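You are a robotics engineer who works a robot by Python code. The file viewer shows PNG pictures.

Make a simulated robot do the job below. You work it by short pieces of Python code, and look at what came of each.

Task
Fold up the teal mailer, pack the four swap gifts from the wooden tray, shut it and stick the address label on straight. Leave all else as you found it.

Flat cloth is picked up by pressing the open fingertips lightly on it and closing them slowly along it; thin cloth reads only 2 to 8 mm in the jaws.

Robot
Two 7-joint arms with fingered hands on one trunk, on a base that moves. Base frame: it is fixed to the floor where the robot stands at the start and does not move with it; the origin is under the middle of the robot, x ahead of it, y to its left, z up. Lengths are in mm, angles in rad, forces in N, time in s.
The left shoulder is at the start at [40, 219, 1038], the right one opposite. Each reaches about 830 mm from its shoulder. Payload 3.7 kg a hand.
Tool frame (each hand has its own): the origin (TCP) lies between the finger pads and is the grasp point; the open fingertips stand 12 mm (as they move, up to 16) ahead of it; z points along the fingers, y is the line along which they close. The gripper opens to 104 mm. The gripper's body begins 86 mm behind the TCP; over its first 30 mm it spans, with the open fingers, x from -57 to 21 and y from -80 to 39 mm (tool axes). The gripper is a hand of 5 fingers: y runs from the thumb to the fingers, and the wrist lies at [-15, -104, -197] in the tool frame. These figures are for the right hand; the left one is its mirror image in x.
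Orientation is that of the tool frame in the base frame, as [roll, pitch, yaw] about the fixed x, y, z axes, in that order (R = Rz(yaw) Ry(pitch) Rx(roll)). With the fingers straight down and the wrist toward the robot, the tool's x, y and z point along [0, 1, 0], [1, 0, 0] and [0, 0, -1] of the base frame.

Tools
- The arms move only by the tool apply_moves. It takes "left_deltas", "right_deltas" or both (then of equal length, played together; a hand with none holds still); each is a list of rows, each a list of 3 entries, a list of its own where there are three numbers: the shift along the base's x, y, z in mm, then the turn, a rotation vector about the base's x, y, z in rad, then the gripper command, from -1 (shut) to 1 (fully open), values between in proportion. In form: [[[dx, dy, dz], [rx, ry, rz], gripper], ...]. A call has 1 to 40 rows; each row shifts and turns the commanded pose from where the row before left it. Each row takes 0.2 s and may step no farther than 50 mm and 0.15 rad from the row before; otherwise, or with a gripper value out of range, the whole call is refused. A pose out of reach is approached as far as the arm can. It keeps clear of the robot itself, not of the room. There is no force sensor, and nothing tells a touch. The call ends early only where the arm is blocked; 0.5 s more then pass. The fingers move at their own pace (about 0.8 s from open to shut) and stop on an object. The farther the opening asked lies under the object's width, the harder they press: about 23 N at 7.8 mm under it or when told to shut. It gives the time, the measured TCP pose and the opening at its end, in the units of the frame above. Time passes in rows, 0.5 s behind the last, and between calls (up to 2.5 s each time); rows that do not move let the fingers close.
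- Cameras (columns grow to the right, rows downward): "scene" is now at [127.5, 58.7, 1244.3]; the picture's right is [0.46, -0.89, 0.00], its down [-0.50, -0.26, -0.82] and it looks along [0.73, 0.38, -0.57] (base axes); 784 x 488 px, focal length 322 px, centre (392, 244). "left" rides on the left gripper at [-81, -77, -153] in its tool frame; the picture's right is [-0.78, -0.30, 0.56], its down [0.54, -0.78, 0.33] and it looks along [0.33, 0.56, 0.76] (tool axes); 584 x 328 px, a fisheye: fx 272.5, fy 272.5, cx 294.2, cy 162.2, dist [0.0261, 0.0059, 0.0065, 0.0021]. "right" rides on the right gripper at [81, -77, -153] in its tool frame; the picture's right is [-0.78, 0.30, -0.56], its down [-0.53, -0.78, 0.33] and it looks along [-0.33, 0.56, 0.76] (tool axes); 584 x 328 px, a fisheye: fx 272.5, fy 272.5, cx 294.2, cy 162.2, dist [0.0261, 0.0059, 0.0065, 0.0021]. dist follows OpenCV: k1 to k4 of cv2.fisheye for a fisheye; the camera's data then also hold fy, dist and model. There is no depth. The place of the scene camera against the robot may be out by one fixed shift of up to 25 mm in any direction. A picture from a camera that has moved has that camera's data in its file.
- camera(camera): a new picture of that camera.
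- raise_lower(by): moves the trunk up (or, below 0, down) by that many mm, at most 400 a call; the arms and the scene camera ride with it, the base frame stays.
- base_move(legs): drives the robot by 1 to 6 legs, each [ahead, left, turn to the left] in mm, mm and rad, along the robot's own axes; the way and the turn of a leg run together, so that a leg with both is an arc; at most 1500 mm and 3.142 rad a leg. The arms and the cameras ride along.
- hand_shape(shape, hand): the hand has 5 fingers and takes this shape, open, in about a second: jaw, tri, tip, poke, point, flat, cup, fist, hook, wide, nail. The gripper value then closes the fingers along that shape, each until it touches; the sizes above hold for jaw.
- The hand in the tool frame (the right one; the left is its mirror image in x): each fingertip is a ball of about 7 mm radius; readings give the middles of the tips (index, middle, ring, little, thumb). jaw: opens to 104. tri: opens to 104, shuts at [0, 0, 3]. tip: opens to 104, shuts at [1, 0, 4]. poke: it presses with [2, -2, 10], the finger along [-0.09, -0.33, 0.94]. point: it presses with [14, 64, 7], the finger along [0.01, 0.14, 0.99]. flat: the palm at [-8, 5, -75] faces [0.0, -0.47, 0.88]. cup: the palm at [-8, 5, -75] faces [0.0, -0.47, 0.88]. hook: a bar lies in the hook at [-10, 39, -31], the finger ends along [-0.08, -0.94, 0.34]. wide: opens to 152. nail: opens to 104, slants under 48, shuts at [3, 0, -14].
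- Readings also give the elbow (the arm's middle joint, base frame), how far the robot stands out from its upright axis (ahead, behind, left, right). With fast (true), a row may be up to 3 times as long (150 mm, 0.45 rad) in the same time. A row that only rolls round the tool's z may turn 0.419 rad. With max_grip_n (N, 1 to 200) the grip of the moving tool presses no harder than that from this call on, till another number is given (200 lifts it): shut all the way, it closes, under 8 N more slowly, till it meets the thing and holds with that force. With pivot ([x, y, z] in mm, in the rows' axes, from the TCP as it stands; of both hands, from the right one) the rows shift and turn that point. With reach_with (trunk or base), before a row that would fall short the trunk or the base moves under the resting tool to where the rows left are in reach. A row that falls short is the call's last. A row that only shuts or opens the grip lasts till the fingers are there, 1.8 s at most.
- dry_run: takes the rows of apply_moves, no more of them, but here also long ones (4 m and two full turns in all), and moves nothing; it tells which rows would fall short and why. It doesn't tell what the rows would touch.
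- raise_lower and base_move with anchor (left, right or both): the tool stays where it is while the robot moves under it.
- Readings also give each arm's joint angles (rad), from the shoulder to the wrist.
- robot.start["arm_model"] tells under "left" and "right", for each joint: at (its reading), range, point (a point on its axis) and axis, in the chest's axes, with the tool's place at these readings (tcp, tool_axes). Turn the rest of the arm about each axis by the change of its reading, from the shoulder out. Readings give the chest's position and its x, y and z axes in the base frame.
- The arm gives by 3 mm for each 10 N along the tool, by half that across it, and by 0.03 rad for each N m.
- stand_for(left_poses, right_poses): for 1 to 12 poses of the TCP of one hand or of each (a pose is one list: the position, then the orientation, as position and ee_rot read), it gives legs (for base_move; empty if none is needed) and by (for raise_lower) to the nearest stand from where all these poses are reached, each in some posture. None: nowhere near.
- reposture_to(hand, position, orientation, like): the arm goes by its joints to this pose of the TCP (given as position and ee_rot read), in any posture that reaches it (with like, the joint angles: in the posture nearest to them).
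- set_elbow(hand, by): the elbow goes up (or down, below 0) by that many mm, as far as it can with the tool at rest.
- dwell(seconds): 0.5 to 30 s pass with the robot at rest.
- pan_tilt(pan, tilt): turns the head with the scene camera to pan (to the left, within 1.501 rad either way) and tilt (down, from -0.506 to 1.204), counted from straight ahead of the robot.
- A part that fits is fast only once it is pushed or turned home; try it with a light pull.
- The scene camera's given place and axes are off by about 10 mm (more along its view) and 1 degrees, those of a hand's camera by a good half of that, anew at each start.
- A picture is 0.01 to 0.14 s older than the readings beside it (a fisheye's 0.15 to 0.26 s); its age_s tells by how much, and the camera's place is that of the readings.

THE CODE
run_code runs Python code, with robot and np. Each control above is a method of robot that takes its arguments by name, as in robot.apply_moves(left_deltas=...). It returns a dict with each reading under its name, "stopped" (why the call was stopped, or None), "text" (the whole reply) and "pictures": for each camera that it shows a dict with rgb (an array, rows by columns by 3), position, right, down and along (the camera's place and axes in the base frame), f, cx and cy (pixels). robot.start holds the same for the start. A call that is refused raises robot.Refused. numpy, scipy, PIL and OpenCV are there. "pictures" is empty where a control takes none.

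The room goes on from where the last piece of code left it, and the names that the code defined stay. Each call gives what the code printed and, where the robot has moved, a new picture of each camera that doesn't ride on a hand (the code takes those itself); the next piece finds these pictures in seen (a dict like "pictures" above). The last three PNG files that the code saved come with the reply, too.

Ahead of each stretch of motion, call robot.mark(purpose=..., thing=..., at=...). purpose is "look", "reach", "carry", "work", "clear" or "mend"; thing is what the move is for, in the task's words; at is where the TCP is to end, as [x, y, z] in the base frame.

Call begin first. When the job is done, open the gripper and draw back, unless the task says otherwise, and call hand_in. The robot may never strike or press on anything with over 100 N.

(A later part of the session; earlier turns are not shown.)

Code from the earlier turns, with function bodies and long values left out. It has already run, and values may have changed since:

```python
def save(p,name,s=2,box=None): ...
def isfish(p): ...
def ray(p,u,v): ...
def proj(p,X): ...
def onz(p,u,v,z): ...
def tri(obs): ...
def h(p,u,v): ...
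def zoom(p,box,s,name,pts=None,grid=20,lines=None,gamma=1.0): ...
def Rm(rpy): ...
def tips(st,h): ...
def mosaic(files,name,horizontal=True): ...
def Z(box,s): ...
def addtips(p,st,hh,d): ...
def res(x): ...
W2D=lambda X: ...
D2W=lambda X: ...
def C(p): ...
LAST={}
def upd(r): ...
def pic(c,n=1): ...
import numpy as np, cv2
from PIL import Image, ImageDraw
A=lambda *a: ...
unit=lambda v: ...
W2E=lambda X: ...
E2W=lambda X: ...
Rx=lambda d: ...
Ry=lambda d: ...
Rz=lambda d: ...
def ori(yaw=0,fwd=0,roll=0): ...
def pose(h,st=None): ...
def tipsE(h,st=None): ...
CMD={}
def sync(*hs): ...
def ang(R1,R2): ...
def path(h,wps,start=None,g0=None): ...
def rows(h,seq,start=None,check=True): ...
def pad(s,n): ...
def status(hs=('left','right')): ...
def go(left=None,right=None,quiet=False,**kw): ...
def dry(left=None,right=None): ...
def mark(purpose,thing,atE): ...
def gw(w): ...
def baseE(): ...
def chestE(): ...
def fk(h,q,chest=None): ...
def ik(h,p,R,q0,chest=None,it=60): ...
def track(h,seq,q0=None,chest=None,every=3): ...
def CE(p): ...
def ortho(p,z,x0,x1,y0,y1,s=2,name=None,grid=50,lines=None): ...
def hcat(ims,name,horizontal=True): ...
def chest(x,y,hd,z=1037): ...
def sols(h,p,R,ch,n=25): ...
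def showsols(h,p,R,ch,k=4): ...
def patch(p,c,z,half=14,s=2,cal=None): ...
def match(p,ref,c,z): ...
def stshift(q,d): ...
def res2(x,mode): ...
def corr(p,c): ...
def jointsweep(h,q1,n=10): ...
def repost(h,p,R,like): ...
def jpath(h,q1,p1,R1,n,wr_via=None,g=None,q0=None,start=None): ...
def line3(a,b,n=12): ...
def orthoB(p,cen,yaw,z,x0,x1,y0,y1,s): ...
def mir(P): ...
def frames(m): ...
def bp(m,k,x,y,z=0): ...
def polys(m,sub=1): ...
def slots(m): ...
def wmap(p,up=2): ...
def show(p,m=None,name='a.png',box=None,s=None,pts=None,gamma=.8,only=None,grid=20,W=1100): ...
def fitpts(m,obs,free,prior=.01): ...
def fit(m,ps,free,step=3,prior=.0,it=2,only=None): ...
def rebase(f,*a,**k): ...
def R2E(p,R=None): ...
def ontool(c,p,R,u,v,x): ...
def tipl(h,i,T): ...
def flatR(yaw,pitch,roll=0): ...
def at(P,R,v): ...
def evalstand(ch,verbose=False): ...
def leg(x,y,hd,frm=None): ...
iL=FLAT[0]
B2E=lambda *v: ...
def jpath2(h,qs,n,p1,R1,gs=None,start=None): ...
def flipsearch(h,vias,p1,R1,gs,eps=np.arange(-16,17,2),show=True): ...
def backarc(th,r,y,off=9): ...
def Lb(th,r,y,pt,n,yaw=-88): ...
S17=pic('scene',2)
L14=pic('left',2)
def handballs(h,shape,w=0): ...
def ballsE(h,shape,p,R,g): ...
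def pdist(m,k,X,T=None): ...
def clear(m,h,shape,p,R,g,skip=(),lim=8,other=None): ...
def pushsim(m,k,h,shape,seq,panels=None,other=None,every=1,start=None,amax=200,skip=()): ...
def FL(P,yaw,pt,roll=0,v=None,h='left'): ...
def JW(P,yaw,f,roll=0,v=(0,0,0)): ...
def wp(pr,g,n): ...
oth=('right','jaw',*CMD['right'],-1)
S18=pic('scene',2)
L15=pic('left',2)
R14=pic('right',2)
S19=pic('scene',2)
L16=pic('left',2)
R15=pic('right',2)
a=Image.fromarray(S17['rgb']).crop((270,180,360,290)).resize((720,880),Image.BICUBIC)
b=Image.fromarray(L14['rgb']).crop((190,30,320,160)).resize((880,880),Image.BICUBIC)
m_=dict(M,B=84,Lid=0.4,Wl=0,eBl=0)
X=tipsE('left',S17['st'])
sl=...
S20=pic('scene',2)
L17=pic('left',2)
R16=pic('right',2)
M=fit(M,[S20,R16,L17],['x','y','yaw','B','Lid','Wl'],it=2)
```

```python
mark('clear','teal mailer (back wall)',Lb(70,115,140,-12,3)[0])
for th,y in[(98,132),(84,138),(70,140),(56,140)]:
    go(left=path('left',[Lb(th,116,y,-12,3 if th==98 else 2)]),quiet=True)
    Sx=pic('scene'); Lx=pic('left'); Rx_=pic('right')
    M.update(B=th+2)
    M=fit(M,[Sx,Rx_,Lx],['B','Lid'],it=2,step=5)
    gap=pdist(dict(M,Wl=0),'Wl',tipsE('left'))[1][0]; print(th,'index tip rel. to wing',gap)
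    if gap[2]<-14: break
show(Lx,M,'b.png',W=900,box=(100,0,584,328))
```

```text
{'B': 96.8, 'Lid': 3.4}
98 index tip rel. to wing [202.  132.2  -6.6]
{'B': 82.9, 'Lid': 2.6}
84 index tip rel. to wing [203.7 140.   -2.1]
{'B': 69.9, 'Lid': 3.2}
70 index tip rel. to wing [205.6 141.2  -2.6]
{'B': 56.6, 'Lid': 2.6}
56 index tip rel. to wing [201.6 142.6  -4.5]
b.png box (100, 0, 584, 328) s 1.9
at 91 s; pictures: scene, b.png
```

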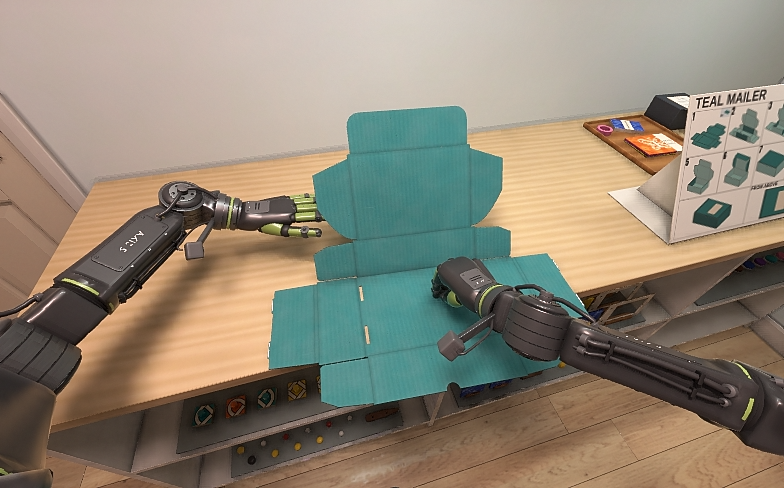

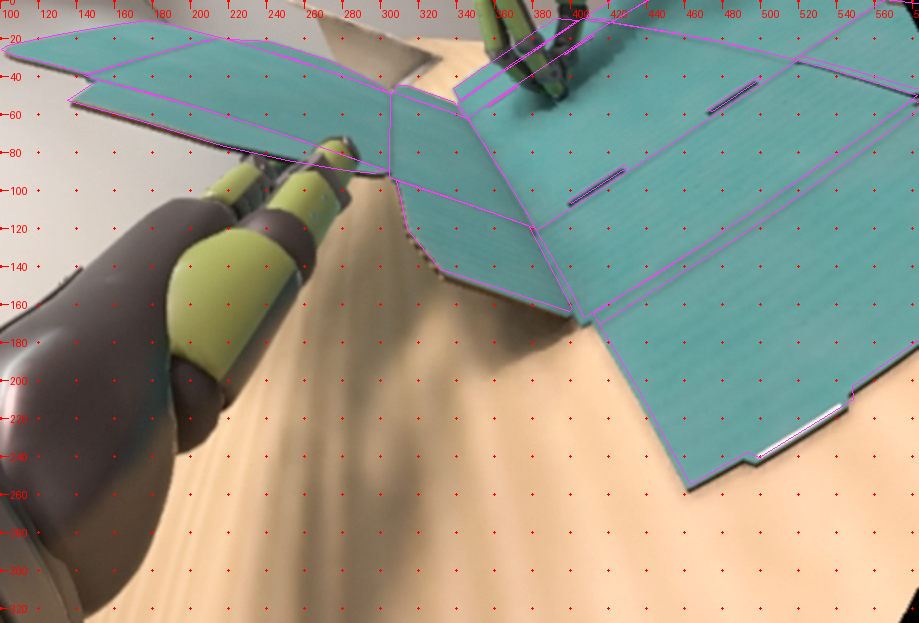

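```python
M.update(x=494.5,y=933.5,yaw=-5.2,B=57,Lid=2,Wl=0); O=A(494.5,933.5,852); YB=-5.2
sr=path('right',[wp(JW((2,-45,32),12,19),-1,2),wp(JW((0,-240,36),43,12),-1,6),wp(JW((0,-255,6),45,10),-1,3)])
sl=path('left',[Lb(75,128,151,-14,3),Lb(105,130,153,-15,3),Lb(135,130,153,-20,3),Lb(155,130,150,-26,2),Lb(168,130,145,-30,2)])
m2=pushsim(M,'B','left','flat',sl,panels=['B','Lid','Wl','eBl'],other=('right','jaw',*sr[-1]),every=2)
for b in range(90,175,12): print(b,clear(dict(M,B=b),'right','jaw',*sr[-1],skip=['Ir','Pr','Sr'],lim=15))
dry(right=sr); dry(left=sl)
```

```text
0 B 63 Wl by index at (211,176,-7) []
2 B 75 Wl by index at (215,174,-7) []
4 B 94 Wl by index at (209,152,-6) []
6 B 114 Wl by index at (212,153,-6) []
8 B 135 Wl by index at (211,153,-8) []
10 B 155 Wl by index at (211,150,-8) []
12 B 168 Wl by index at (211,145,-8) []
90 ['desk-thumb -3']
102 ['desk-thumb -3']
114 ['desk-thumb -3']
126 ['desk-thumb -3']
138 ['desk-thumb -3']
150 ['desk-thumb -3']
162 ['desk-thumb -3']
174 ['desk-thumb -3']
every row is in reach
right fingertips at the last pose, as now bent (base frame): [[-267.0, 791.0, 855.0], [-249.0, 788.0, 856.0], [-233.0, 791.0, 859.0], [-217.0, 791.0, 871.0], [-259.0, 788.0, 859.0]]
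every row is in reach
left fingertips at the last pose, as now bent (base frame): [[-585.0, 1018.0, 894.0], [-563.0, 1027.0, 890.0], [-555.0, 1051.0, 894.0], [-559.0, 1084.0, 901.0], [-636.0, 1024.0, 908.0]]
at 91 s; pictures: scene
```

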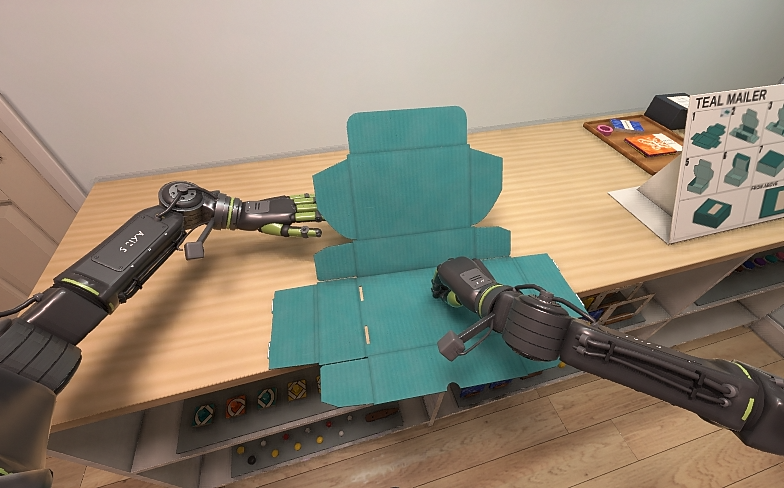

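```python
sr=path('right',[wp(JW((2,-45,32),12,19),-1,2),wp(JW((12,-240,36),43,12),-1,6),wp(JW((14,-255,7),45,10),-1,3)])
mark('reach','teal mailer (hold its right flap)',sr[-1][0]); go(right=sr)
mark('work','teal mailer (set the back crease)',sl[-1][0]); go(left=sl)
S21=pic('scene',2); L18=pic('left',2); R17=pic('right',2)
M.update(B=166,Lid=0)
M=fit(M,[S21,R17,L18],['x','y','yaw','B','Lid'],it=2)
show(L18,M,'b.png',W=900,box=(100,0,584,328)); show(R17,M,'a.png',W=900,box=(0,0,584,328))
```

```text
right at [486.3 677.9 863.4] err [ 1.  -0.4  4.4] rot err [ 0.2 -0.3 -0.1] w 0.1 elbow [ 100.  613. 1093.] q [1.25, 0.76, -1.44, 1.2, 2.1, -0.86, -1.07]
left at [ 480.3 1167.   852.9] err [ 0.4 -1.6  2.2] rot err [-0.2  0.   0.3] w 0.0 elbow [ 363. 1549. 1111.] q [0.19, 1.42, -0.61, 2.11, -1.29, 0.62, 2.26]
{'x': 528.5, 'y': 903.1, 'yaw': -33.9, 'B': 185.7, 'Lid': 10.2}
b.png box (100, 0, 584, 328) s 1.9
a.png box (0, 0, 584, 328) s 1.5
at 97 s; pictures: scene, b.png, a.png
```

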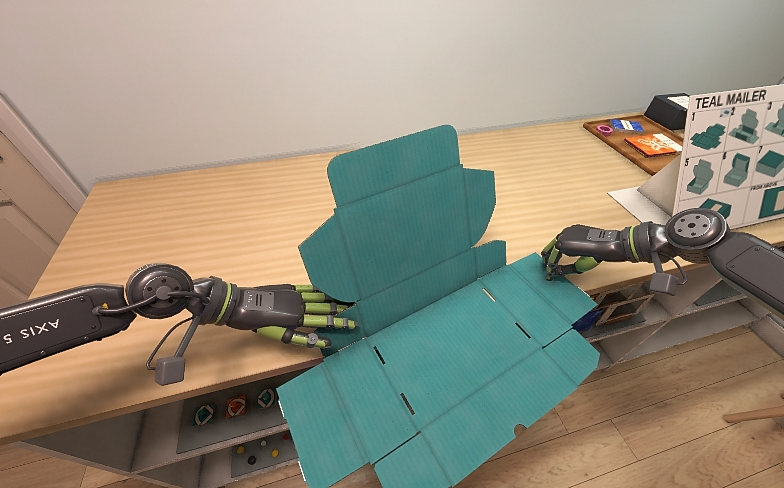

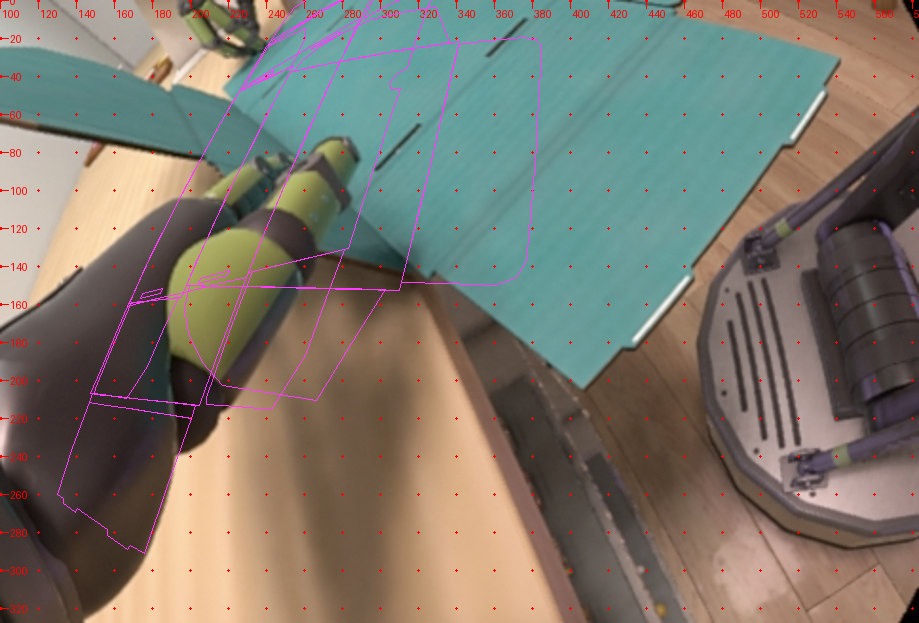

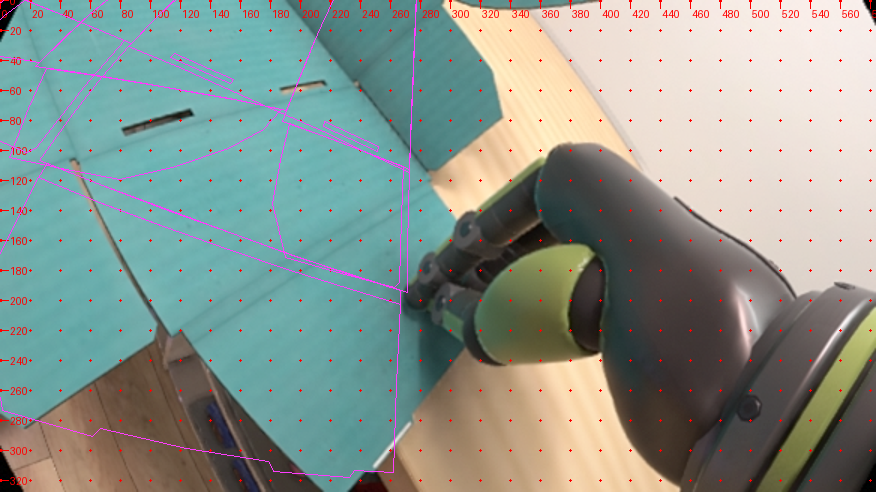

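```python
c=CE(S21); print([onz(c,u,v,852).round(0) for u,v in[(490,295),(522,330),(379,354),(408,403)]])
P=np.array([onz(c,u,v,852) for u,v in[(490,295),(522,330),(379,354),(408,403)]]); cc=P.mean(0); d=P[2]+P[3]-P[0]-P[1]
M.update(x=cc[0],y=cc[1],yaw=np.degrees(np.arctan2(d[1],d[0]))-90,B=45,Lid=0,pitch=0,roll=0,Wl=0)
M=fit(M,[S21,R17,L18],['x','y','z','yaw','pitch','roll','B','Lid','eBl','Sr'],it=3)
show(S21,M,'a.png',box=(230,100,640,488)); show(L18,M,'b.png',W=900,box=(0,0,584,328))
print(tipsE('left')); print(pdist(M,'eBl',tipsE('left'))); print(pdist(M,'Ir',tipsE('right')))
```

```text
[array([480., 816., 852.]), array([400., 796., 852.]), array([ 423., 1046.,  852.]), array([ 339., 1023.,  852.])]
{'x': 410.9, 'y': 921.0, 'z': 849.2, 'yaw': 14.6, 'pitch': -2.1, 'roll': 0.7, 'B': 70.7, 'Lid': -8.6, 'eBl': -4.0, 'Sr': 0.9}
a.png box (230, 100, 640, 488) s 2.3
b.png box (0, 0, 584, 328) s 1.5
[[ 464.1 1078.3  894.8]
 [ 486.9 1065.5  891.6]
 [ 508.9 1074.   894.8]
 [ 532.3 1097.3  902.5]
 [ 437.9 1122.4  910. ]]
(array([ 3.9, 14.2, 35.4, 59.2, 25.2]), array([[123.5, 139.1,   4.9],
       [126.2, 122.3, -15.2],
       [136.1, 126.4, -36.4],
       [151.8, 144.9, -60.2],
       [133.2, 187.2,  26.2]]))
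(array([13.1, 12.5, 15.3, 29.4, 16.2]), array([[   8.4, -246.5,   14.1],
       [  18.4, -264.4,   13.5],
       [  26.3, -278.6,   16.3],
       [  34.1, -293.5,   28.8],
       [  15.3, -254.7,   17.2]]))
at 97 s; pictures: a.png, b.png
```

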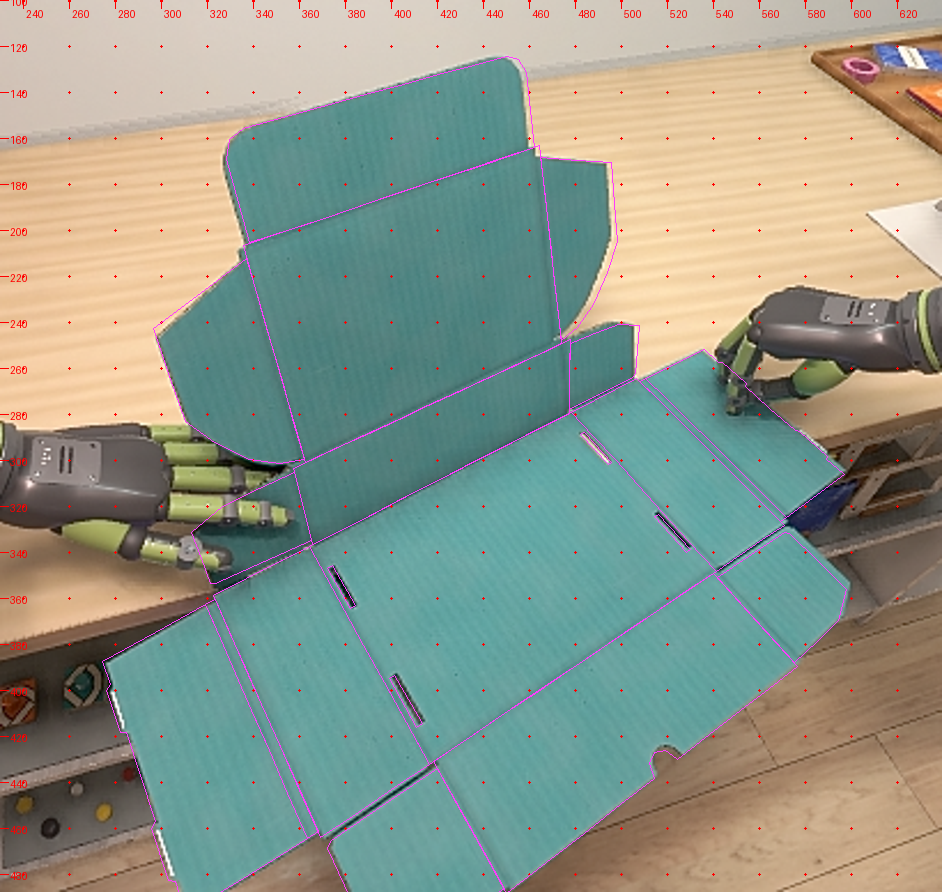

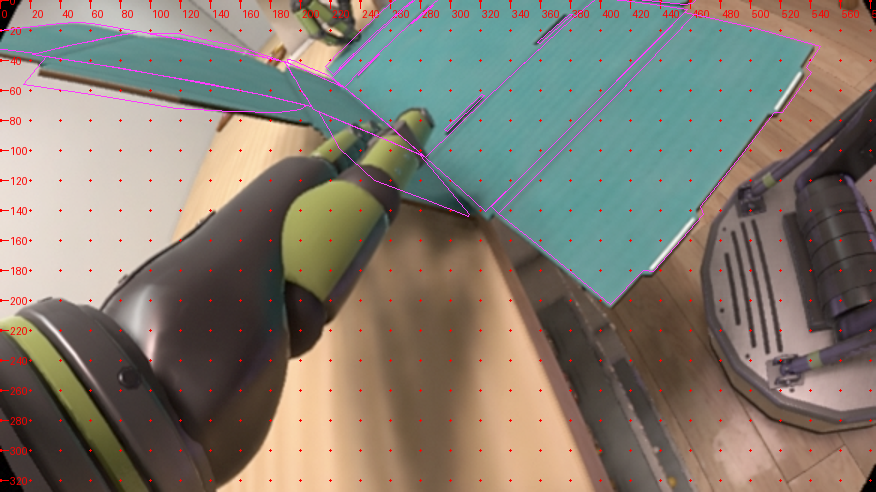

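```python
piv=A(486,678,0); p0,R0_=CMD['left']; t0=p0+R0_@iL
def swing(a): 
    t=piv+Rz(a)@(t0-piv); R=Rz(a*.3)@R0_; return t-R@iL-A(0,0,min(6,-a*1.5)),R
sl=path('left',[wp(swing(-4),1,3),wp(swing(-10),1,3),wp(swing(-15),1,3),wp(swing(-19.5),1,3)])
mark('mend','teal mailer (back onto the desk)',sl[-1][0]); dry(left=sl)
go(left=sl); status(['right'])
S22=pic('scene',2); L19=pic('left',2); R18=pic('right',2)
M.update(x=490,y=932,z=852,yaw=-3.5,pitch=0,roll=0,B=52,Lid=0,eBl=0,Sr=0)
M=fit(M,[S22,R18,L19],['x','y','yaw','B','Lid'],it=3,step=5)
show(S22,M,'a.png',box=(230,100,640,440)); print(pdist(M,'eBl',tipsE('left')))
```

```text
every row is in reach
left fingertips at the last pose, as now bent (base frame): [[-491.0, 1117.0, 887.0], [-466.0, 1126.0, 884.0], [-457.0, 1147.0, 888.0], [-458.0, 1180.0, 895.0], [-541.0, 1129.0, 902.0]]
left at [ 623.8 1150.5  847.1] err [-0.9 -0.1  2.4] rot err [-0.5  0.1 -0.2] w 0.0 elbow [ 423. 1460. 1026.] q [0.63, 0.99, -0.64, 1.43, -1.27, 1.19, 1.95]
right at [486.5 677.  864.3] err [ 1.1 -1.3  5.3] rot err [ 0.3 -0.4 -0.1] w 0.1 elbow [ 100.  612. 1093.] q [1.24, 0.76, -1.44, 1.19, 2.1, -0.86, -1.08]
{'x': 487.0, 'y': 933.2, 'yaw': -3.3, 'B': 54.6, 'Lid': -3.4}
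a.png box (230, 100, 640, 440) s 2.6
(array([ 6.7, 14.4, 30.3, 49.8, 32.1]), array([[126. , 135.7,   7.7],
       [135.1, 124.4, -15.4],
       [150.4, 130.7, -31.3],
       [170.9, 152.8, -47. ],
       [123.1, 182.9,  33.1]]))
at 100 s; pictures: scene, a.png
```

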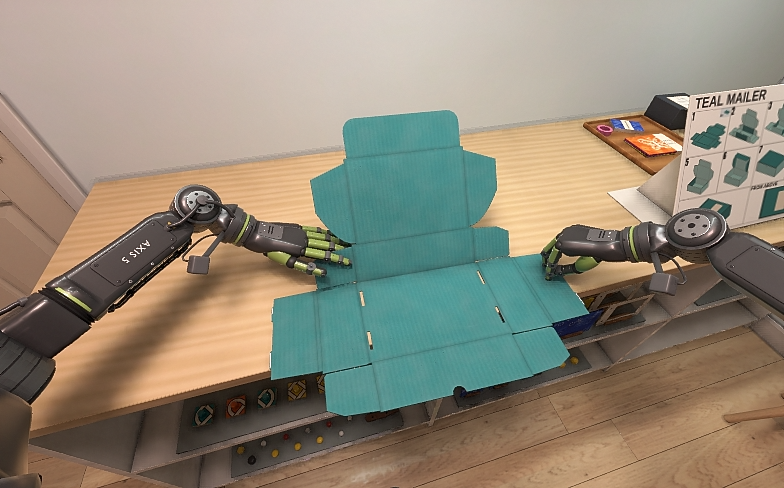

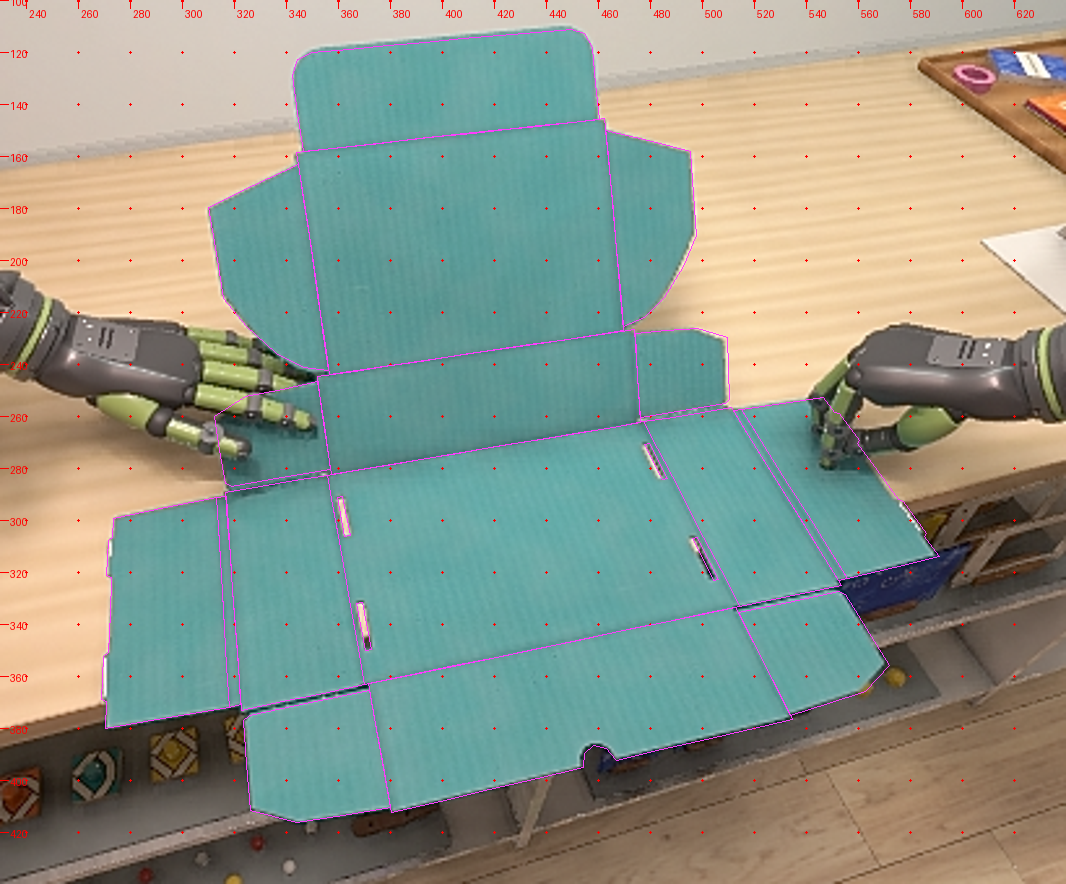

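```python
O=A(487,933.2,852); YB=-3.3; M.update(Lid=0,B=54)
g62=gw(62)
sr=path('right',[wp(JW((18,-254,26),42,5),gw(20),2),wp(JW((25,-254,24),36,0),g62,2),wp(JW((25,-254,20),36,0),g62,1),wp(JW((25,-254,4.5),36,0),g62,3)])
p0,R0_=CMD['left']; fd=R0_@A(0,.76,.65)
sl=path('left',[(p0-fd*55+A(0,0,4),None,1,3),(p0-fd*92+A(12,0,6),None,1,2),wp(FL((225,216,100),-88,-20,v=iL),1,4),Lb(38,166,152,-16,3)])
m2=pushsim(M,'B','left','flat',sl[5:],panels=['B','Lid','Wl','eBl'],every=2,start=sl[4])
for b in range(90,175,20): print(b,clear(dict(M,B=b),'right','jaw',*sr[-1],skip=['Ir','Pr','Sr'],lim=15))
dry(left=sl); dry(right=sr)
mark('reach','teal mailer (back wall)',sl[-1][0])
go(left=sl); mark('reach','teal mailer (hold its right flap)',sr[-1][0]); go(right=sr); print(LAST['right_fingertips'])
S23=pic('scene',2); L20=pic('left',2); R19=pic('right',2)
M=fit(M,[S23,R19,L20],['x','y','yaw','B','Lid'],it=3,step=4)
show(R19,M,'a.png',W=900,box=(0,0,584,328)); print(pdist(M,'Wl',tipsE('left'))); print(pdist(M,'Ir',tipsE('right')))
```

```text
0 B 54  []
2 B 54  []
4 B 54  []
6 B 54  []
90 ['desk-index -4']
110 ['desk-index -4']
130 ['eBr-index 13', 'desk-index -4']
150 ['desk-index -4']
170 ['desk-index -4']
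every row is in reach
left fingertips at the last pose, as now bent (base frame): [[-428.0, 1211.0, 957.0], [-405.0, 1225.0, 952.0], [-399.0, 1246.0, 954.0], [-406.0, 1280.0, 955.0], [-482.0, 1219.0, 957.0]]
every row is in reach
right fingertips at the last pose, as now bent (base frame): [[-252.0, 807.0, 854.0], [-232.0, 807.0, 854.0], [-216.0, 807.0, 857.0], [-200.0, 808.0, 869.0], [-242.0, 809.0, 857.0]]
left at [ 727.2 1148.6  893. ] err [1.2 0.5 3.1] rot err [-0.4 -0.1  0.1] w 0.0 elbow [ 460. 1403. 1034.] q [0.86, 0.82, -0.57, 0.9, -1.14, 1.32, 1.73]
right at [497.9 679.2 863.4] err [0.6 1.1 6.9] rot err [ 0.4 -0.8 -0.1] w 60.4 elbow [ 130.  617. 1119.] q [1.38, 0.69, -1.59, 1.2, 1.91, -0.84, -0.74]
[[5.8, 38.4, 3.6], [-10.8, 35.8, 3.3], [-26.7, 39.4, 0.8], [-43.0, 40.4, -11.4], [0.3, -38.7, 2.5]]
{'x': 585.6, 'y': 958.3, 'yaw': -6.2, 'B': 70.7, 'Lid': -8.6}
a.png box (0, 0, 584, 328) s 1.5
(array([ 8.3, 10.5, 28.3, 45.1, 42.8]), array([[187.5, 127.7,   9.3],
       [197.3, 117.6, -11.5],
       [208.9, 129. , -29.3],
       [219.7, 156.4, -46.1],
       [176.1, 169.9,  40.6]]))
(array([ 8.4,  8.7, 11.4, 27.3, 32.4]), array([[ -30.7, -258.3,    9.4],
       [ -22.3, -272.9,    9.7],
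       [  -9.6, -283. ,   12.2],
       [   1.2, -295.2,   24.5],
       [ -87.4, -310.9,    9.3]]))
at 105 s; pictures: scene, a.png
```

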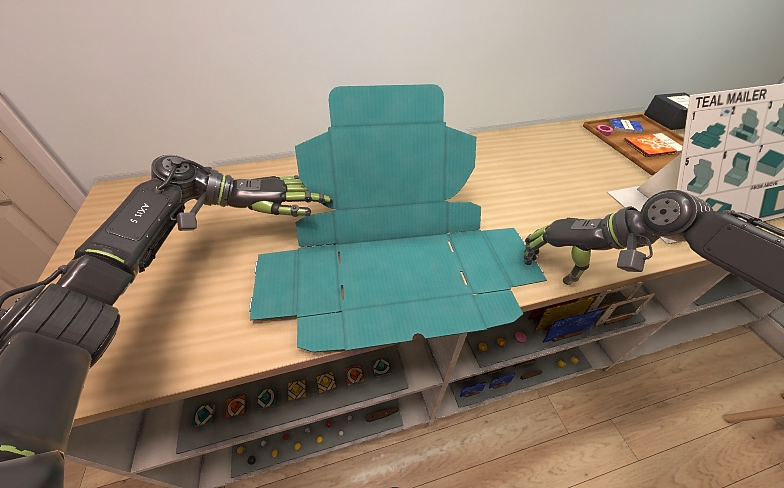

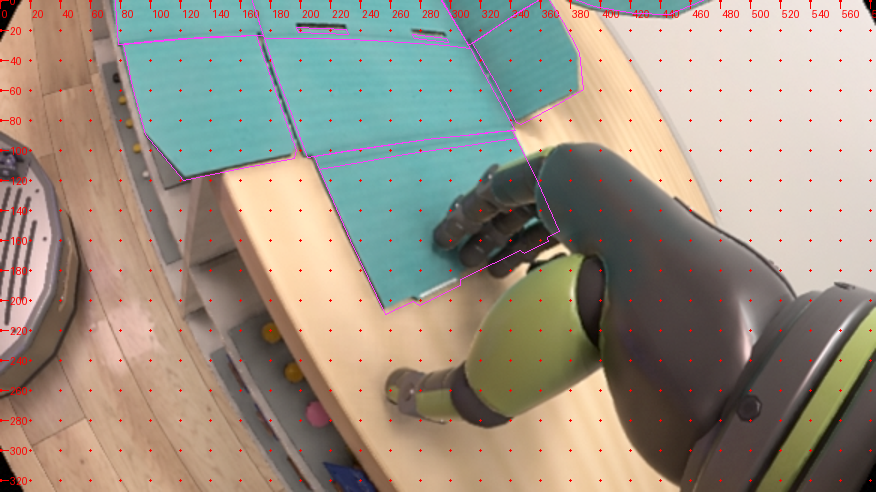

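```python
S23=pic('scene',4); L20=pic('left',3)
zoom(S23,(250,140,370,250),7,'a.png',grid=0,gamma=.8); show(L20,M,'b.png',W=900,box=(100,0,450,250))
print(tipsE('left'),LAST['left_fingertips'])
```

```text
b.png box (100, 0, 450, 250) s 2.6
[[ 712.1 1073.   954.1]
 [ 733.9 1060.5  953.1]
 [ 756.1 1069.6  954.9]
 [ 778.9 1094.6  956.6]
 [ 683.9 1118.5  958.7]] [[-10.8, 95.3, -24.3], [11.3, 105.7, -18.3], [33.3, 97.7, -24.0], [55.5, 75.1, -36.2], [-40.1, 56.6, -47.3]]
at 105 s; pictures: a.png, b.png
```

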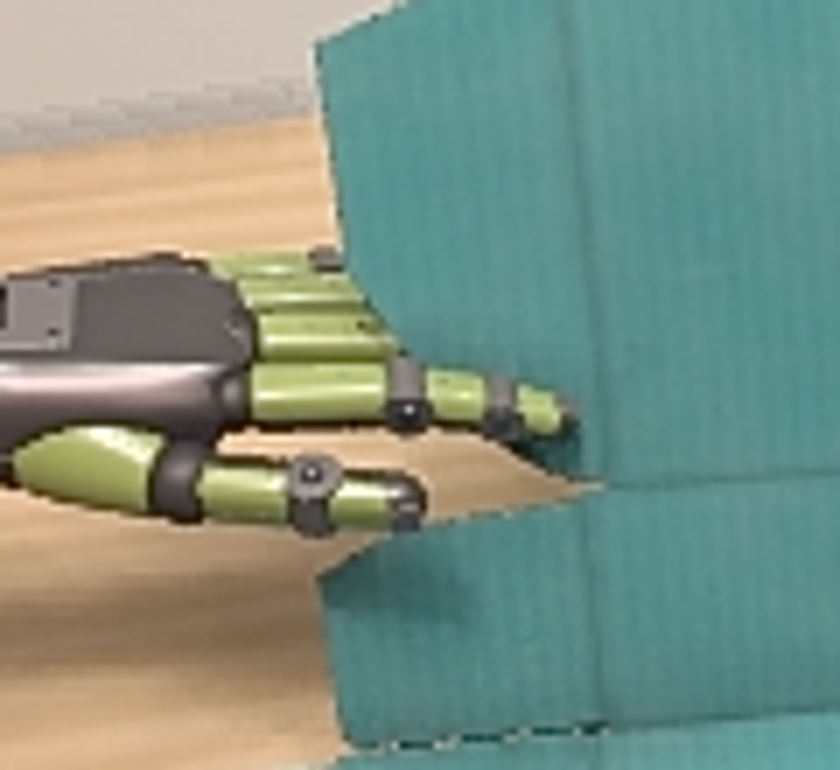

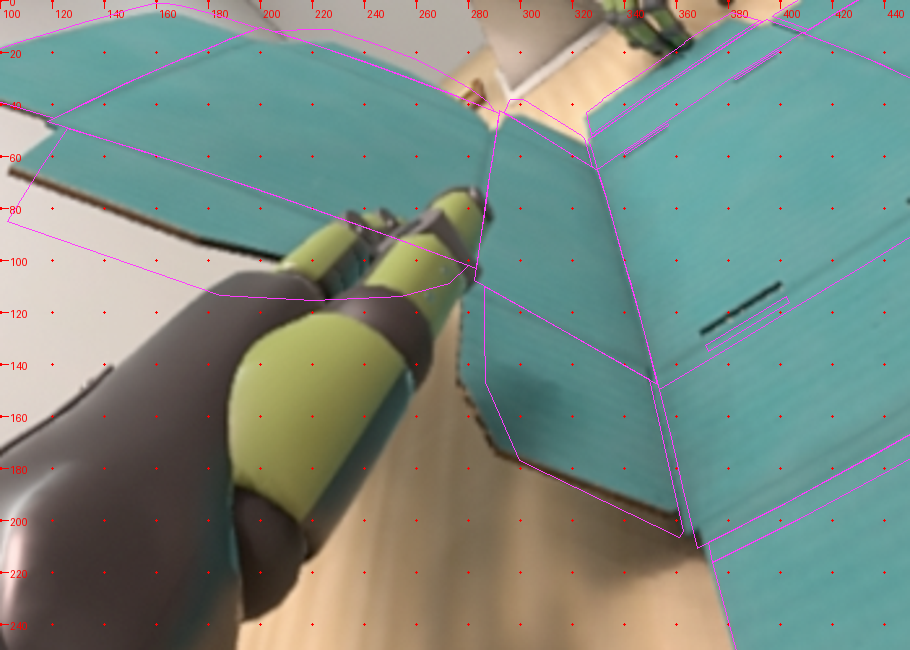

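```python
R19=pic('right',2)
M.update(B=64,Lid=0,Wl=15,z=856,roll=2)
M=fit(M,[S23,R19,L20],['x','y','z','yaw','roll','pitch','B','Lid','Wl','Sr'],it=3,step=3)
show(L20,M,'b.png',W=900,box=(100,0,584,328)); show(S23,M,'a.png',W=900); print(pdist(M,'Wl',tipsE('left')))
```

```text
{'x': 584.5, 'y': 961.8, 'z': 855.2, 'yaw': -5.7, 'roll': 1.7, 'pitch': -0.3, 'B': 63.4, 'Lid': -0.7, 'Wl': 13.5, 'Sr': 1.5}
b.png box (100, 0, 584, 328) s 1.9
a.png box (228, 64, 567, 371) s 2.3
(array([ 8.4,  7.4, 27.7, 51.2, 38.2]), array([[181.6, 128.5,   9.4],
       [191.3, 113.6,  -8.4],
       [202.3, 120.4, -28.7],
       [212.3, 142.8, -52.2],
       [169.7, 177.1,  29.1]]))
at 105 s; pictures: b.png, a.png
```

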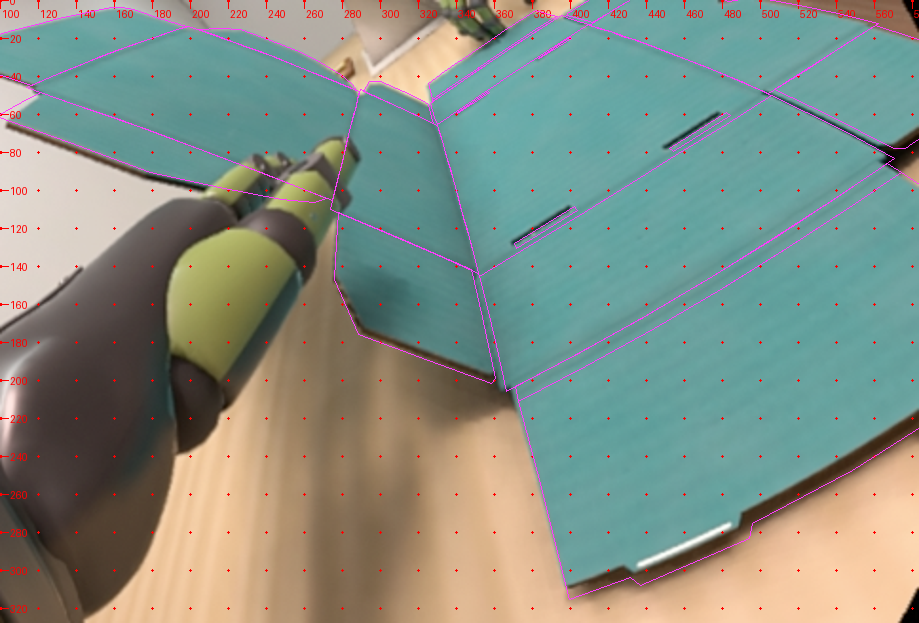

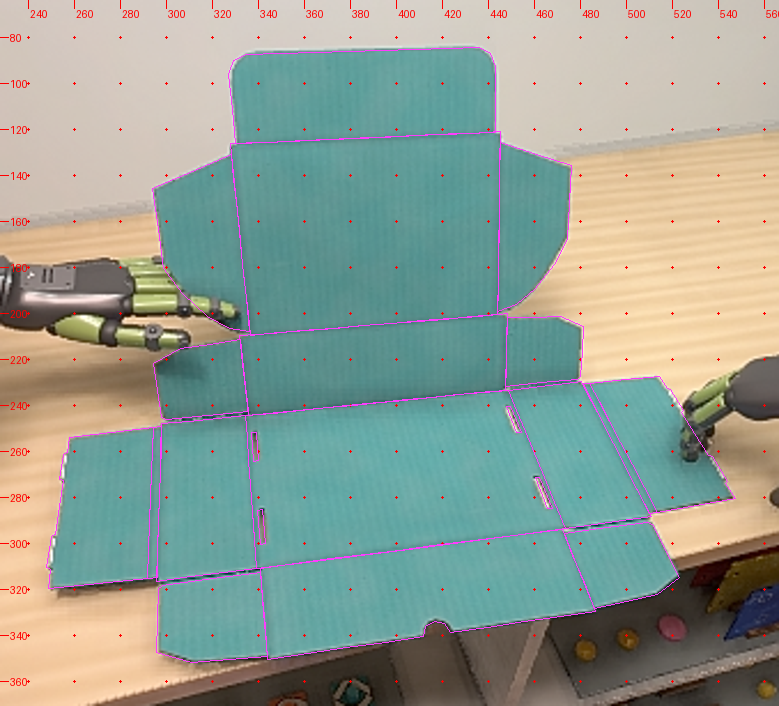

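```python
O=A(584.5,961.8,852); YB=-5.7
g90=gw(90)
p0,R0_=CMD['right']
sr=path('right',[(p0+A(0,3,34),None,g62,3),wp(JW((5,-30,48),6,0),g90,7),wp(JW((12,-10,26),2,0),g90,2),wp(JW((12,-10,4),2,0),g90,4)])
for q in sr[::3]: print(clear(M,'right','jaw',*q,other=('left','flat',*CMD['left'],1)))
dry(right=sr)
mark('mend','teal mailer (hold its base)',sr[-1][0]); go(right=sr); print(LAST['right_fingertips'])
S24=pic('scene',2); L21=pic('left',2); R20=pic('right',2)
M.update(z=852,roll=0,pitch=0,Sr=0)
M=fit(M,[S24,R20,L21],['x','y','yaw','roll','B','Lid','Wl'],it=2,step=3)
show(L21,M,'b.png',W=900,box=(100,0,584,328)); print(pdist(M,'Wl',tipsE('left')))
```

```text
[]
[]
[]
[]
['base-index 4']
['base-thumb -7', 'desk-index -5']
every row is in reach
right fingertips at the last pose, as now bent (base frame): [[-382.0, 1080.0, 852.0], [-370.0, 1067.0, 853.0], [-356.0, 1059.0, 856.0], [-343.0, 1049.0, 868.0], [-427.0, 1017.0, 853.0]]
Traceback (most recent call last):
  File "code62", line 8, in <module>
    mark('mend','teal mailer (hold its base)',sr[-1][0]); go(right=sr); print(LAST['right_fingertips'])
                                                          ~~^^^^^^^^^^
AssertionError: ('right', 6, np.float64(52.50696274937517), np.float64(0.08078381109230903))
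at 105 s; pictures: scene
```

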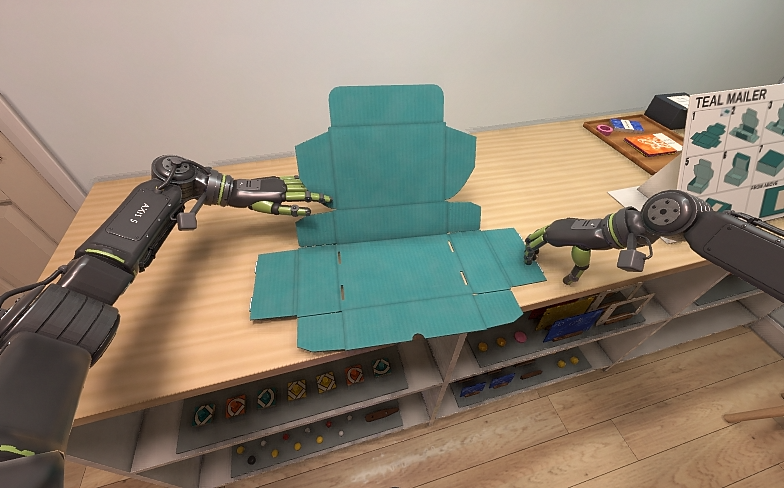

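```python
sr=path('right',[(p0+A(0,3,34),None,g62,3),wp(JW((5,-30,48),6,0),g90,9),wp(JW((12,-10,30),2,0),g90,2)])
go(right=sr)
S24=pic('scene',2); L21=pic('left',2); R20=pic('right',2)
M=fit(M,[S24,R20,L21],['x','y','z','yaw','roll','B','Wl'],it=2,step=3)
O=A(M['x'],M['y'],852); YB=M['yaw']
if abs(M['x']-584.5)<12 and abs(M['y']-962)<12:
    go(right=path('right',[wp(JW((12,-10,4),2,0),g90,4)])); print(LAST['right_fingertips'])
    S24=pic('scene',2); L21=pic('left',2); R20=pic('right',2)
    M.update(z=852,roll=0,pitch=0,Sr=0)
    M=fit(M,[S24,R20,L21],['x','y','yaw','roll','B','Lid','Wl'],it=2,step=3)
show(L21,M,'b.png',W=900,box=(100,0,584,328)); print(pdist(M,'Wl',tipsE('left')))
```

```text
right at [595.5 950.8 884.2] err [0.  0.2 2.2] rot err [-0.1  0.2  0.2] w 89.9 elbow [ 275.  756. 1156.] q [1.55, 0.06, -1.83, 1.33, 1.02, -0.94, 1.12]
{'x': 585.9, 'y': 959.8, 'z': 854.6, 'yaw': -5.1, 'roll': 1.5, 'B': 63.5, 'Wl': 13.7}
right at [598.7 949.4 863.4] err [1.7 0.6 7.4] rot err [-0.  -0.8 -0.2] w 89.2 elbow [ 273.  758. 1148.] q [1.52, 0.04, -1.87, 1.3, 0.98, -0.89, 1.14]
[[6.7, 51.8, 4.3], [-11.5, 51.9, 3.0], [-27.5, 52.0, 1.0], [-41.3, 50.8, -15.6], [0.2, -54.1, 3.0]]
{'x': 587.1, 'y': 959.4, 'yaw': -6.4, 'roll': -0.3, 'B': 65.8, 'Lid': 1.1, 'Wl': 13.1}
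b.png box (100, 0, 584, 328) s 1.9
(array([ 9.3,  7.9, 28.8, 52.2, 36.5]), array([[187.5, 129.2,  10.3],
       [197.7, 114.5,  -8.9],
       [206.7, 121.5, -29.8],
       [216.1, 144.3, -53.2],
       [180. , 177.2,  31.8]]))
at 110 s; pictures: scene, b.png
```

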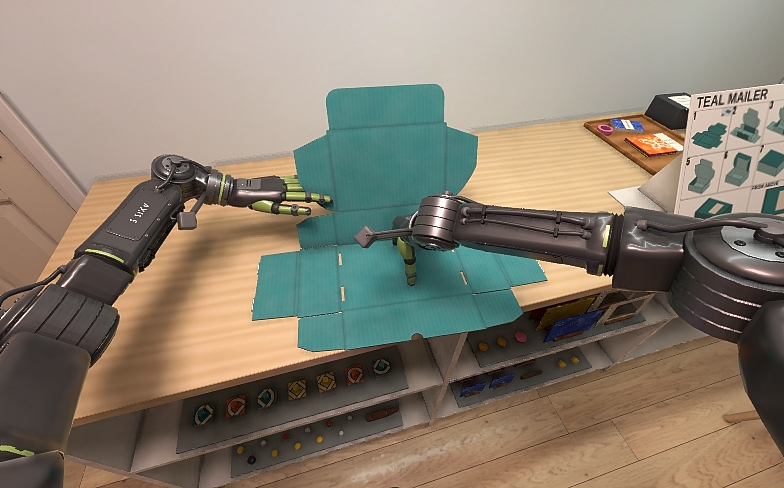

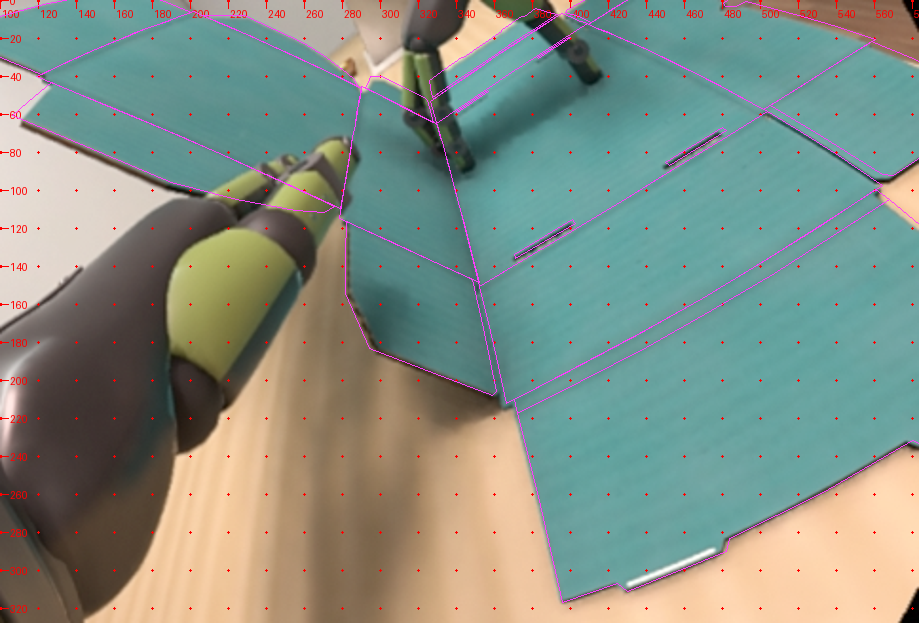

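```python
O=A(587,959.5,852); YB=-6.2
p0,R0_=CMD['left']
mark('mend','teal mailer (free the wing)',p0+Rz(YB)@A(-5,85,-10))
go(left=path('left',[(p0+Rz(YB)@A(-3,10,-8),None,1,2),(p0+Rz(YB)@A(-4,34,-10),None,1,3)])); status(['right'])
S25=pic('scene',2); L22=pic('left',2); R21=pic('right',2)
M=fit(M,[S25,R21,L22],['x','y','yaw','roll','B','Lid','Wl'],it=2,step=3)
zoom(S25,(250,140,370,250),6,'a.png',grid=0,gamma=.8); print(pdist(M,'Wl',tipsE('left')))
```

```text
left at [ 725.4 1181.   880.5] err [-0.2 -1.2  0.6] rot err [-0.2 -0.1  0.1] w 96.0 elbow [ 458. 1412. 1032.] q [0.82, 0.84, -0.52, 0.86, -1.13, 1.37, 1.67]
right at [597.9 950.1 864. ] err [0.9 1.3 8. ] rot err [-0.  -1.1 -0.3] w 88.1 elbow [ 273.  758. 1148.] q [1.52, 0.04, -1.87, 1.31, 0.97, -0.89, 1.15]
{'x': 587.4, 'y': 959.4, 'yaw': -6.3, 'roll': -0.3, 'B': 61.6, 'Lid': 1.8, 'Wl': 11.7}
(array([12.8,  6.7, 26.9, 49.4, 62.1]), array([[176.3, 159.6,  11. ],
       [185.8, 147. ,  -7.7],
       [196. , 154.6, -27.9],
       [206.4, 178.1, -50.1],
       [164.9, 208.5,  33.3]]))
at 112 s; pictures: scene, a.png
```

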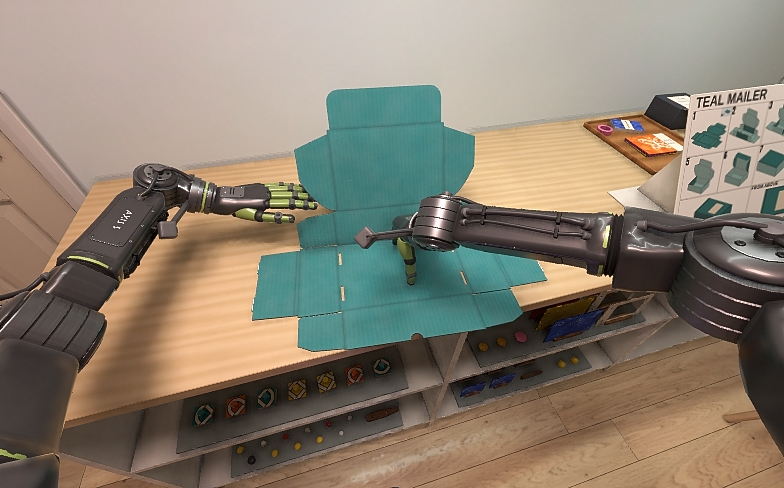

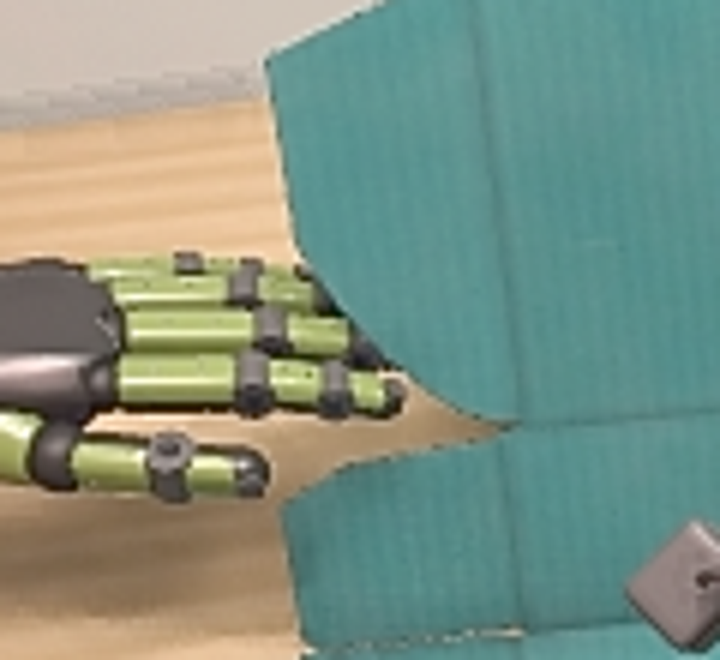

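```python
p0,R0_=CMD['left']
mark('clear','teal mailer',p0+A(0,55,0))
go(left=path('left',[(p0+Rz(YB)@A(-6,58,-2),None,1,4)]))
O=A(587.4,959.4,852); YB=-6.3
pr,Rr=CMD['right']; rel=Rz(-YB)@(pr-O); O2=A(494,938,852); Y2=-2
tgt=O2+Rz(Y2)@rel+A(0,0,3)
mark('mend','teal mailer (back to the edge)',tgt)
go(right=path('right',[(pr+A(0,0,3),None,None,1),(tgt,Rz(Y2-YB)@Rr,None,7)]))
S26=pic('scene',2); L23=pic('left',2); R22=pic('right',2)
M.update(x=496,y=938,yaw=-2,roll=0,B=52)
M=fit(M,[S26,R22,L23],['x','y','yaw','B','Lid','Wl'],it=3,step=4)
show(S26,M,'a.png',W=900)
```

```text
left at [ 725.7 1240.2  879.2] err [-0.2 -0.4  1.3] rot err [-0.4 -0.3 -0.1] w 96.0 elbow [ 452. 1431. 1039.] q [0.82, 0.91, -0.5, 0.76, -1.09, 1.48, 1.56]
right at [507.5 928.7 863.1] err [3.2 0.6 4.1] rot err [-0.1 -0.8  0. ] w 91.3 elbow [ 229.  690. 1154.] q [1.55, 0.3, -1.9, 1.76, 0.81, -0.96, 1.29]
{'x': 583.2, 'y': 960.6, 'yaw': -5.9, 'B': 44.8, 'Lid': 1.2, 'Wl': -37.5}
a.png box (230, 77, 569, 374) s 2.4
at 115 s; pictures: scene, a.png
```

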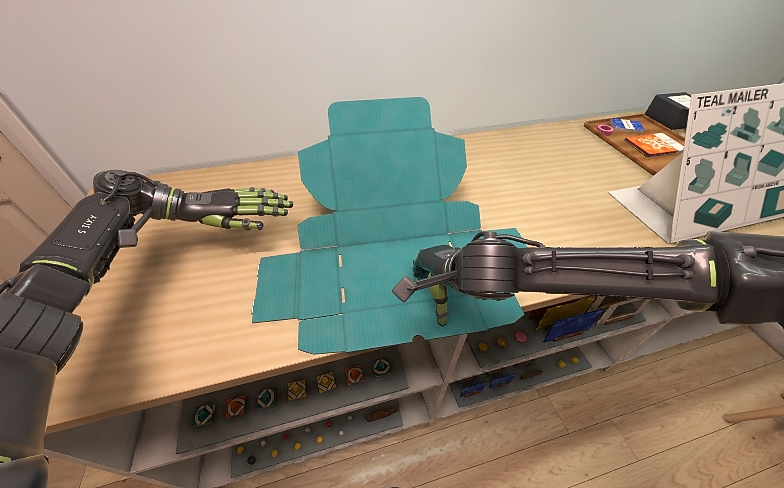

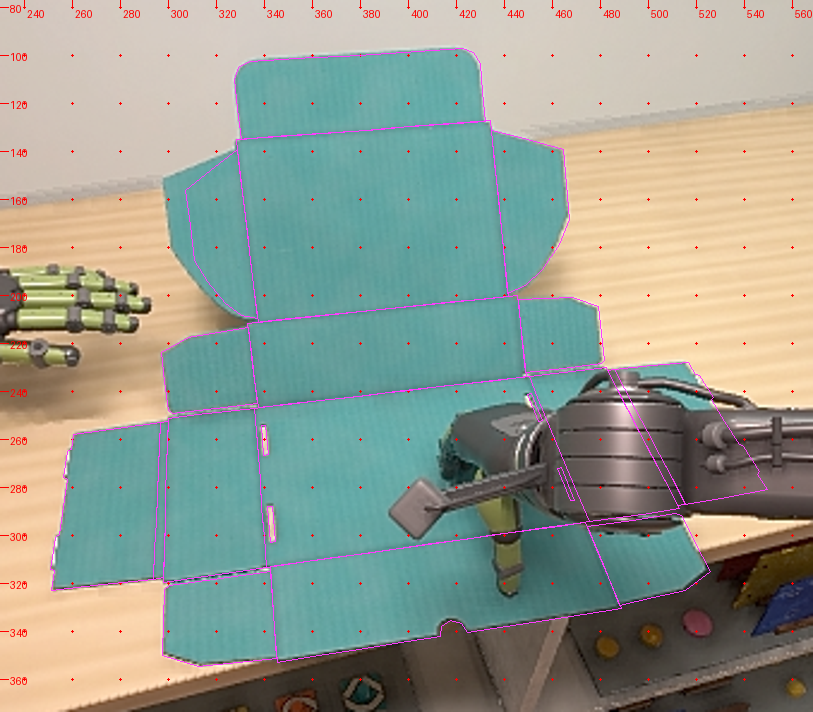

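```python
M.update(Wl=10,B=45,Lid=1); O=A(583.2,960.6,852); YB=-5.9
pr,Rr=CMD['right']
mark('reach','teal mailer (hold its right flap)',B2E(10,-250,5))
go(right=path('right',[(pr+A(0,-10,36),None,g62,3)]),quiet=True)
b=baseE(); rebase(robot.base_move,legs=[leg(b[0]+75,b[1],b[2])])
sr=path('right',[wp(JW((8,-238,38),28,0),gw(66),8),wp(JW((8,-249,22),30,0),gw(66),2),wp(JW((8,-249,3),30,0),gw(66),3)])
sl=path('left',[wp(FL((232,212,82),-88,-18,v=iL),1,4)])
for b_ in range(90,175,20): print(b_,clear(dict(M,B=b_),'right','jaw',*sr[-1],skip=['Ir','Pr','Sr'],lim=15))
dry(left=sl,right=sr)
go(left=sl,right=sr)
S27=pic('scene',2); L24=pic('left',2); R23=pic('right',2)
M=fit(M,[S27,R23,L24],['x','y','yaw','B','Lid'],it=2,step=3)
show(R23,M,'a.png',W=900,box=(0,0,584,328)); print(pdist(M,'Wl',tipsE('left'))[1]); print(pdist(M,'Ir',tipsE('right'))[1])
```

```text
None [ 132.9 1114.3  -27.8] 1166.8
90 ['desk-index -6']
110 ['desk-index -6']
130 ['eBr-index 13', 'desk-index -6']
150 ['eBr-index 12', 'desk-index -6']
170 ['eBr-index 14', 'desk-index -6']
left hand would fall short: row 3, 4 (row 3: the arm is stretched; short by 9.0 mm and 0.017 rad; no clear posture reaches the last pose from here; it does with the base 100.0 mm ahead and 0.0 to the left; it does with the tool turned by [0.506, 0.052, 0.14] rad about the base axes; with reach_with the robot looks for a place from which the rows are in reach)
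left fingertips at the last pose, as now bent (base frame): [[-413.0, 1356.0, 940.0], [-390.0, 1365.0, 939.0], [-383.0, 1388.0, 940.0], [-388.0, 1422.0, 943.0], [-466.0, 1364.0, 945.0]]
right fingertips at the last pose, as now bent (base frame): [[-227.0, 918.0, 851.0], [-211.0, 915.0, 851.0], [-195.0, 912.0, 854.0], [-180.0, 911.0, 867.0], [-238.0, 842.0, 852.0]]
left at [ 832.2 1229.2  881.5] err [-19.8   4.6   2. ] rot err [-0.9  0.1  0.9] w 96.0 elbow [ 571. 1348. 1095.] q [1.21, 0.69, -0.63, 0.12, -1.27, 1.64, 1.3]
right at [572.3 816.9 892.8] err [  6.8 104.8  37.8] rot err [  0.2   0.  -15.2] w 61.9 elbow [ 237.  633. 1182.] q [1.65, 0.59, -1.92, 1.74, 1.14, -0.72, 0.76]
{'x': 584.0, 'y': 960.8, 'yaw': -6.0, 'B': 44.4, 'Lid': 1.7}
a.png box (0, 0, 584, 328) s 1.5
[[237.6 206.7 -45.1]
 [252.5 194.6 -60.2]
 [267.9 202.6 -76.5]
 [283.9 226.6 -94.4]
 [219.  255.1 -26.8]]
[[  39.3 -128.6   37.3]
 [  44.2 -145.    37.7]
 [  47.8 -160.2   40.5]
 [  54.8 -174.2   53.2]
 [ -34.  -154.3   39.4]]
at 119 s; pictures: scene, a.png
```

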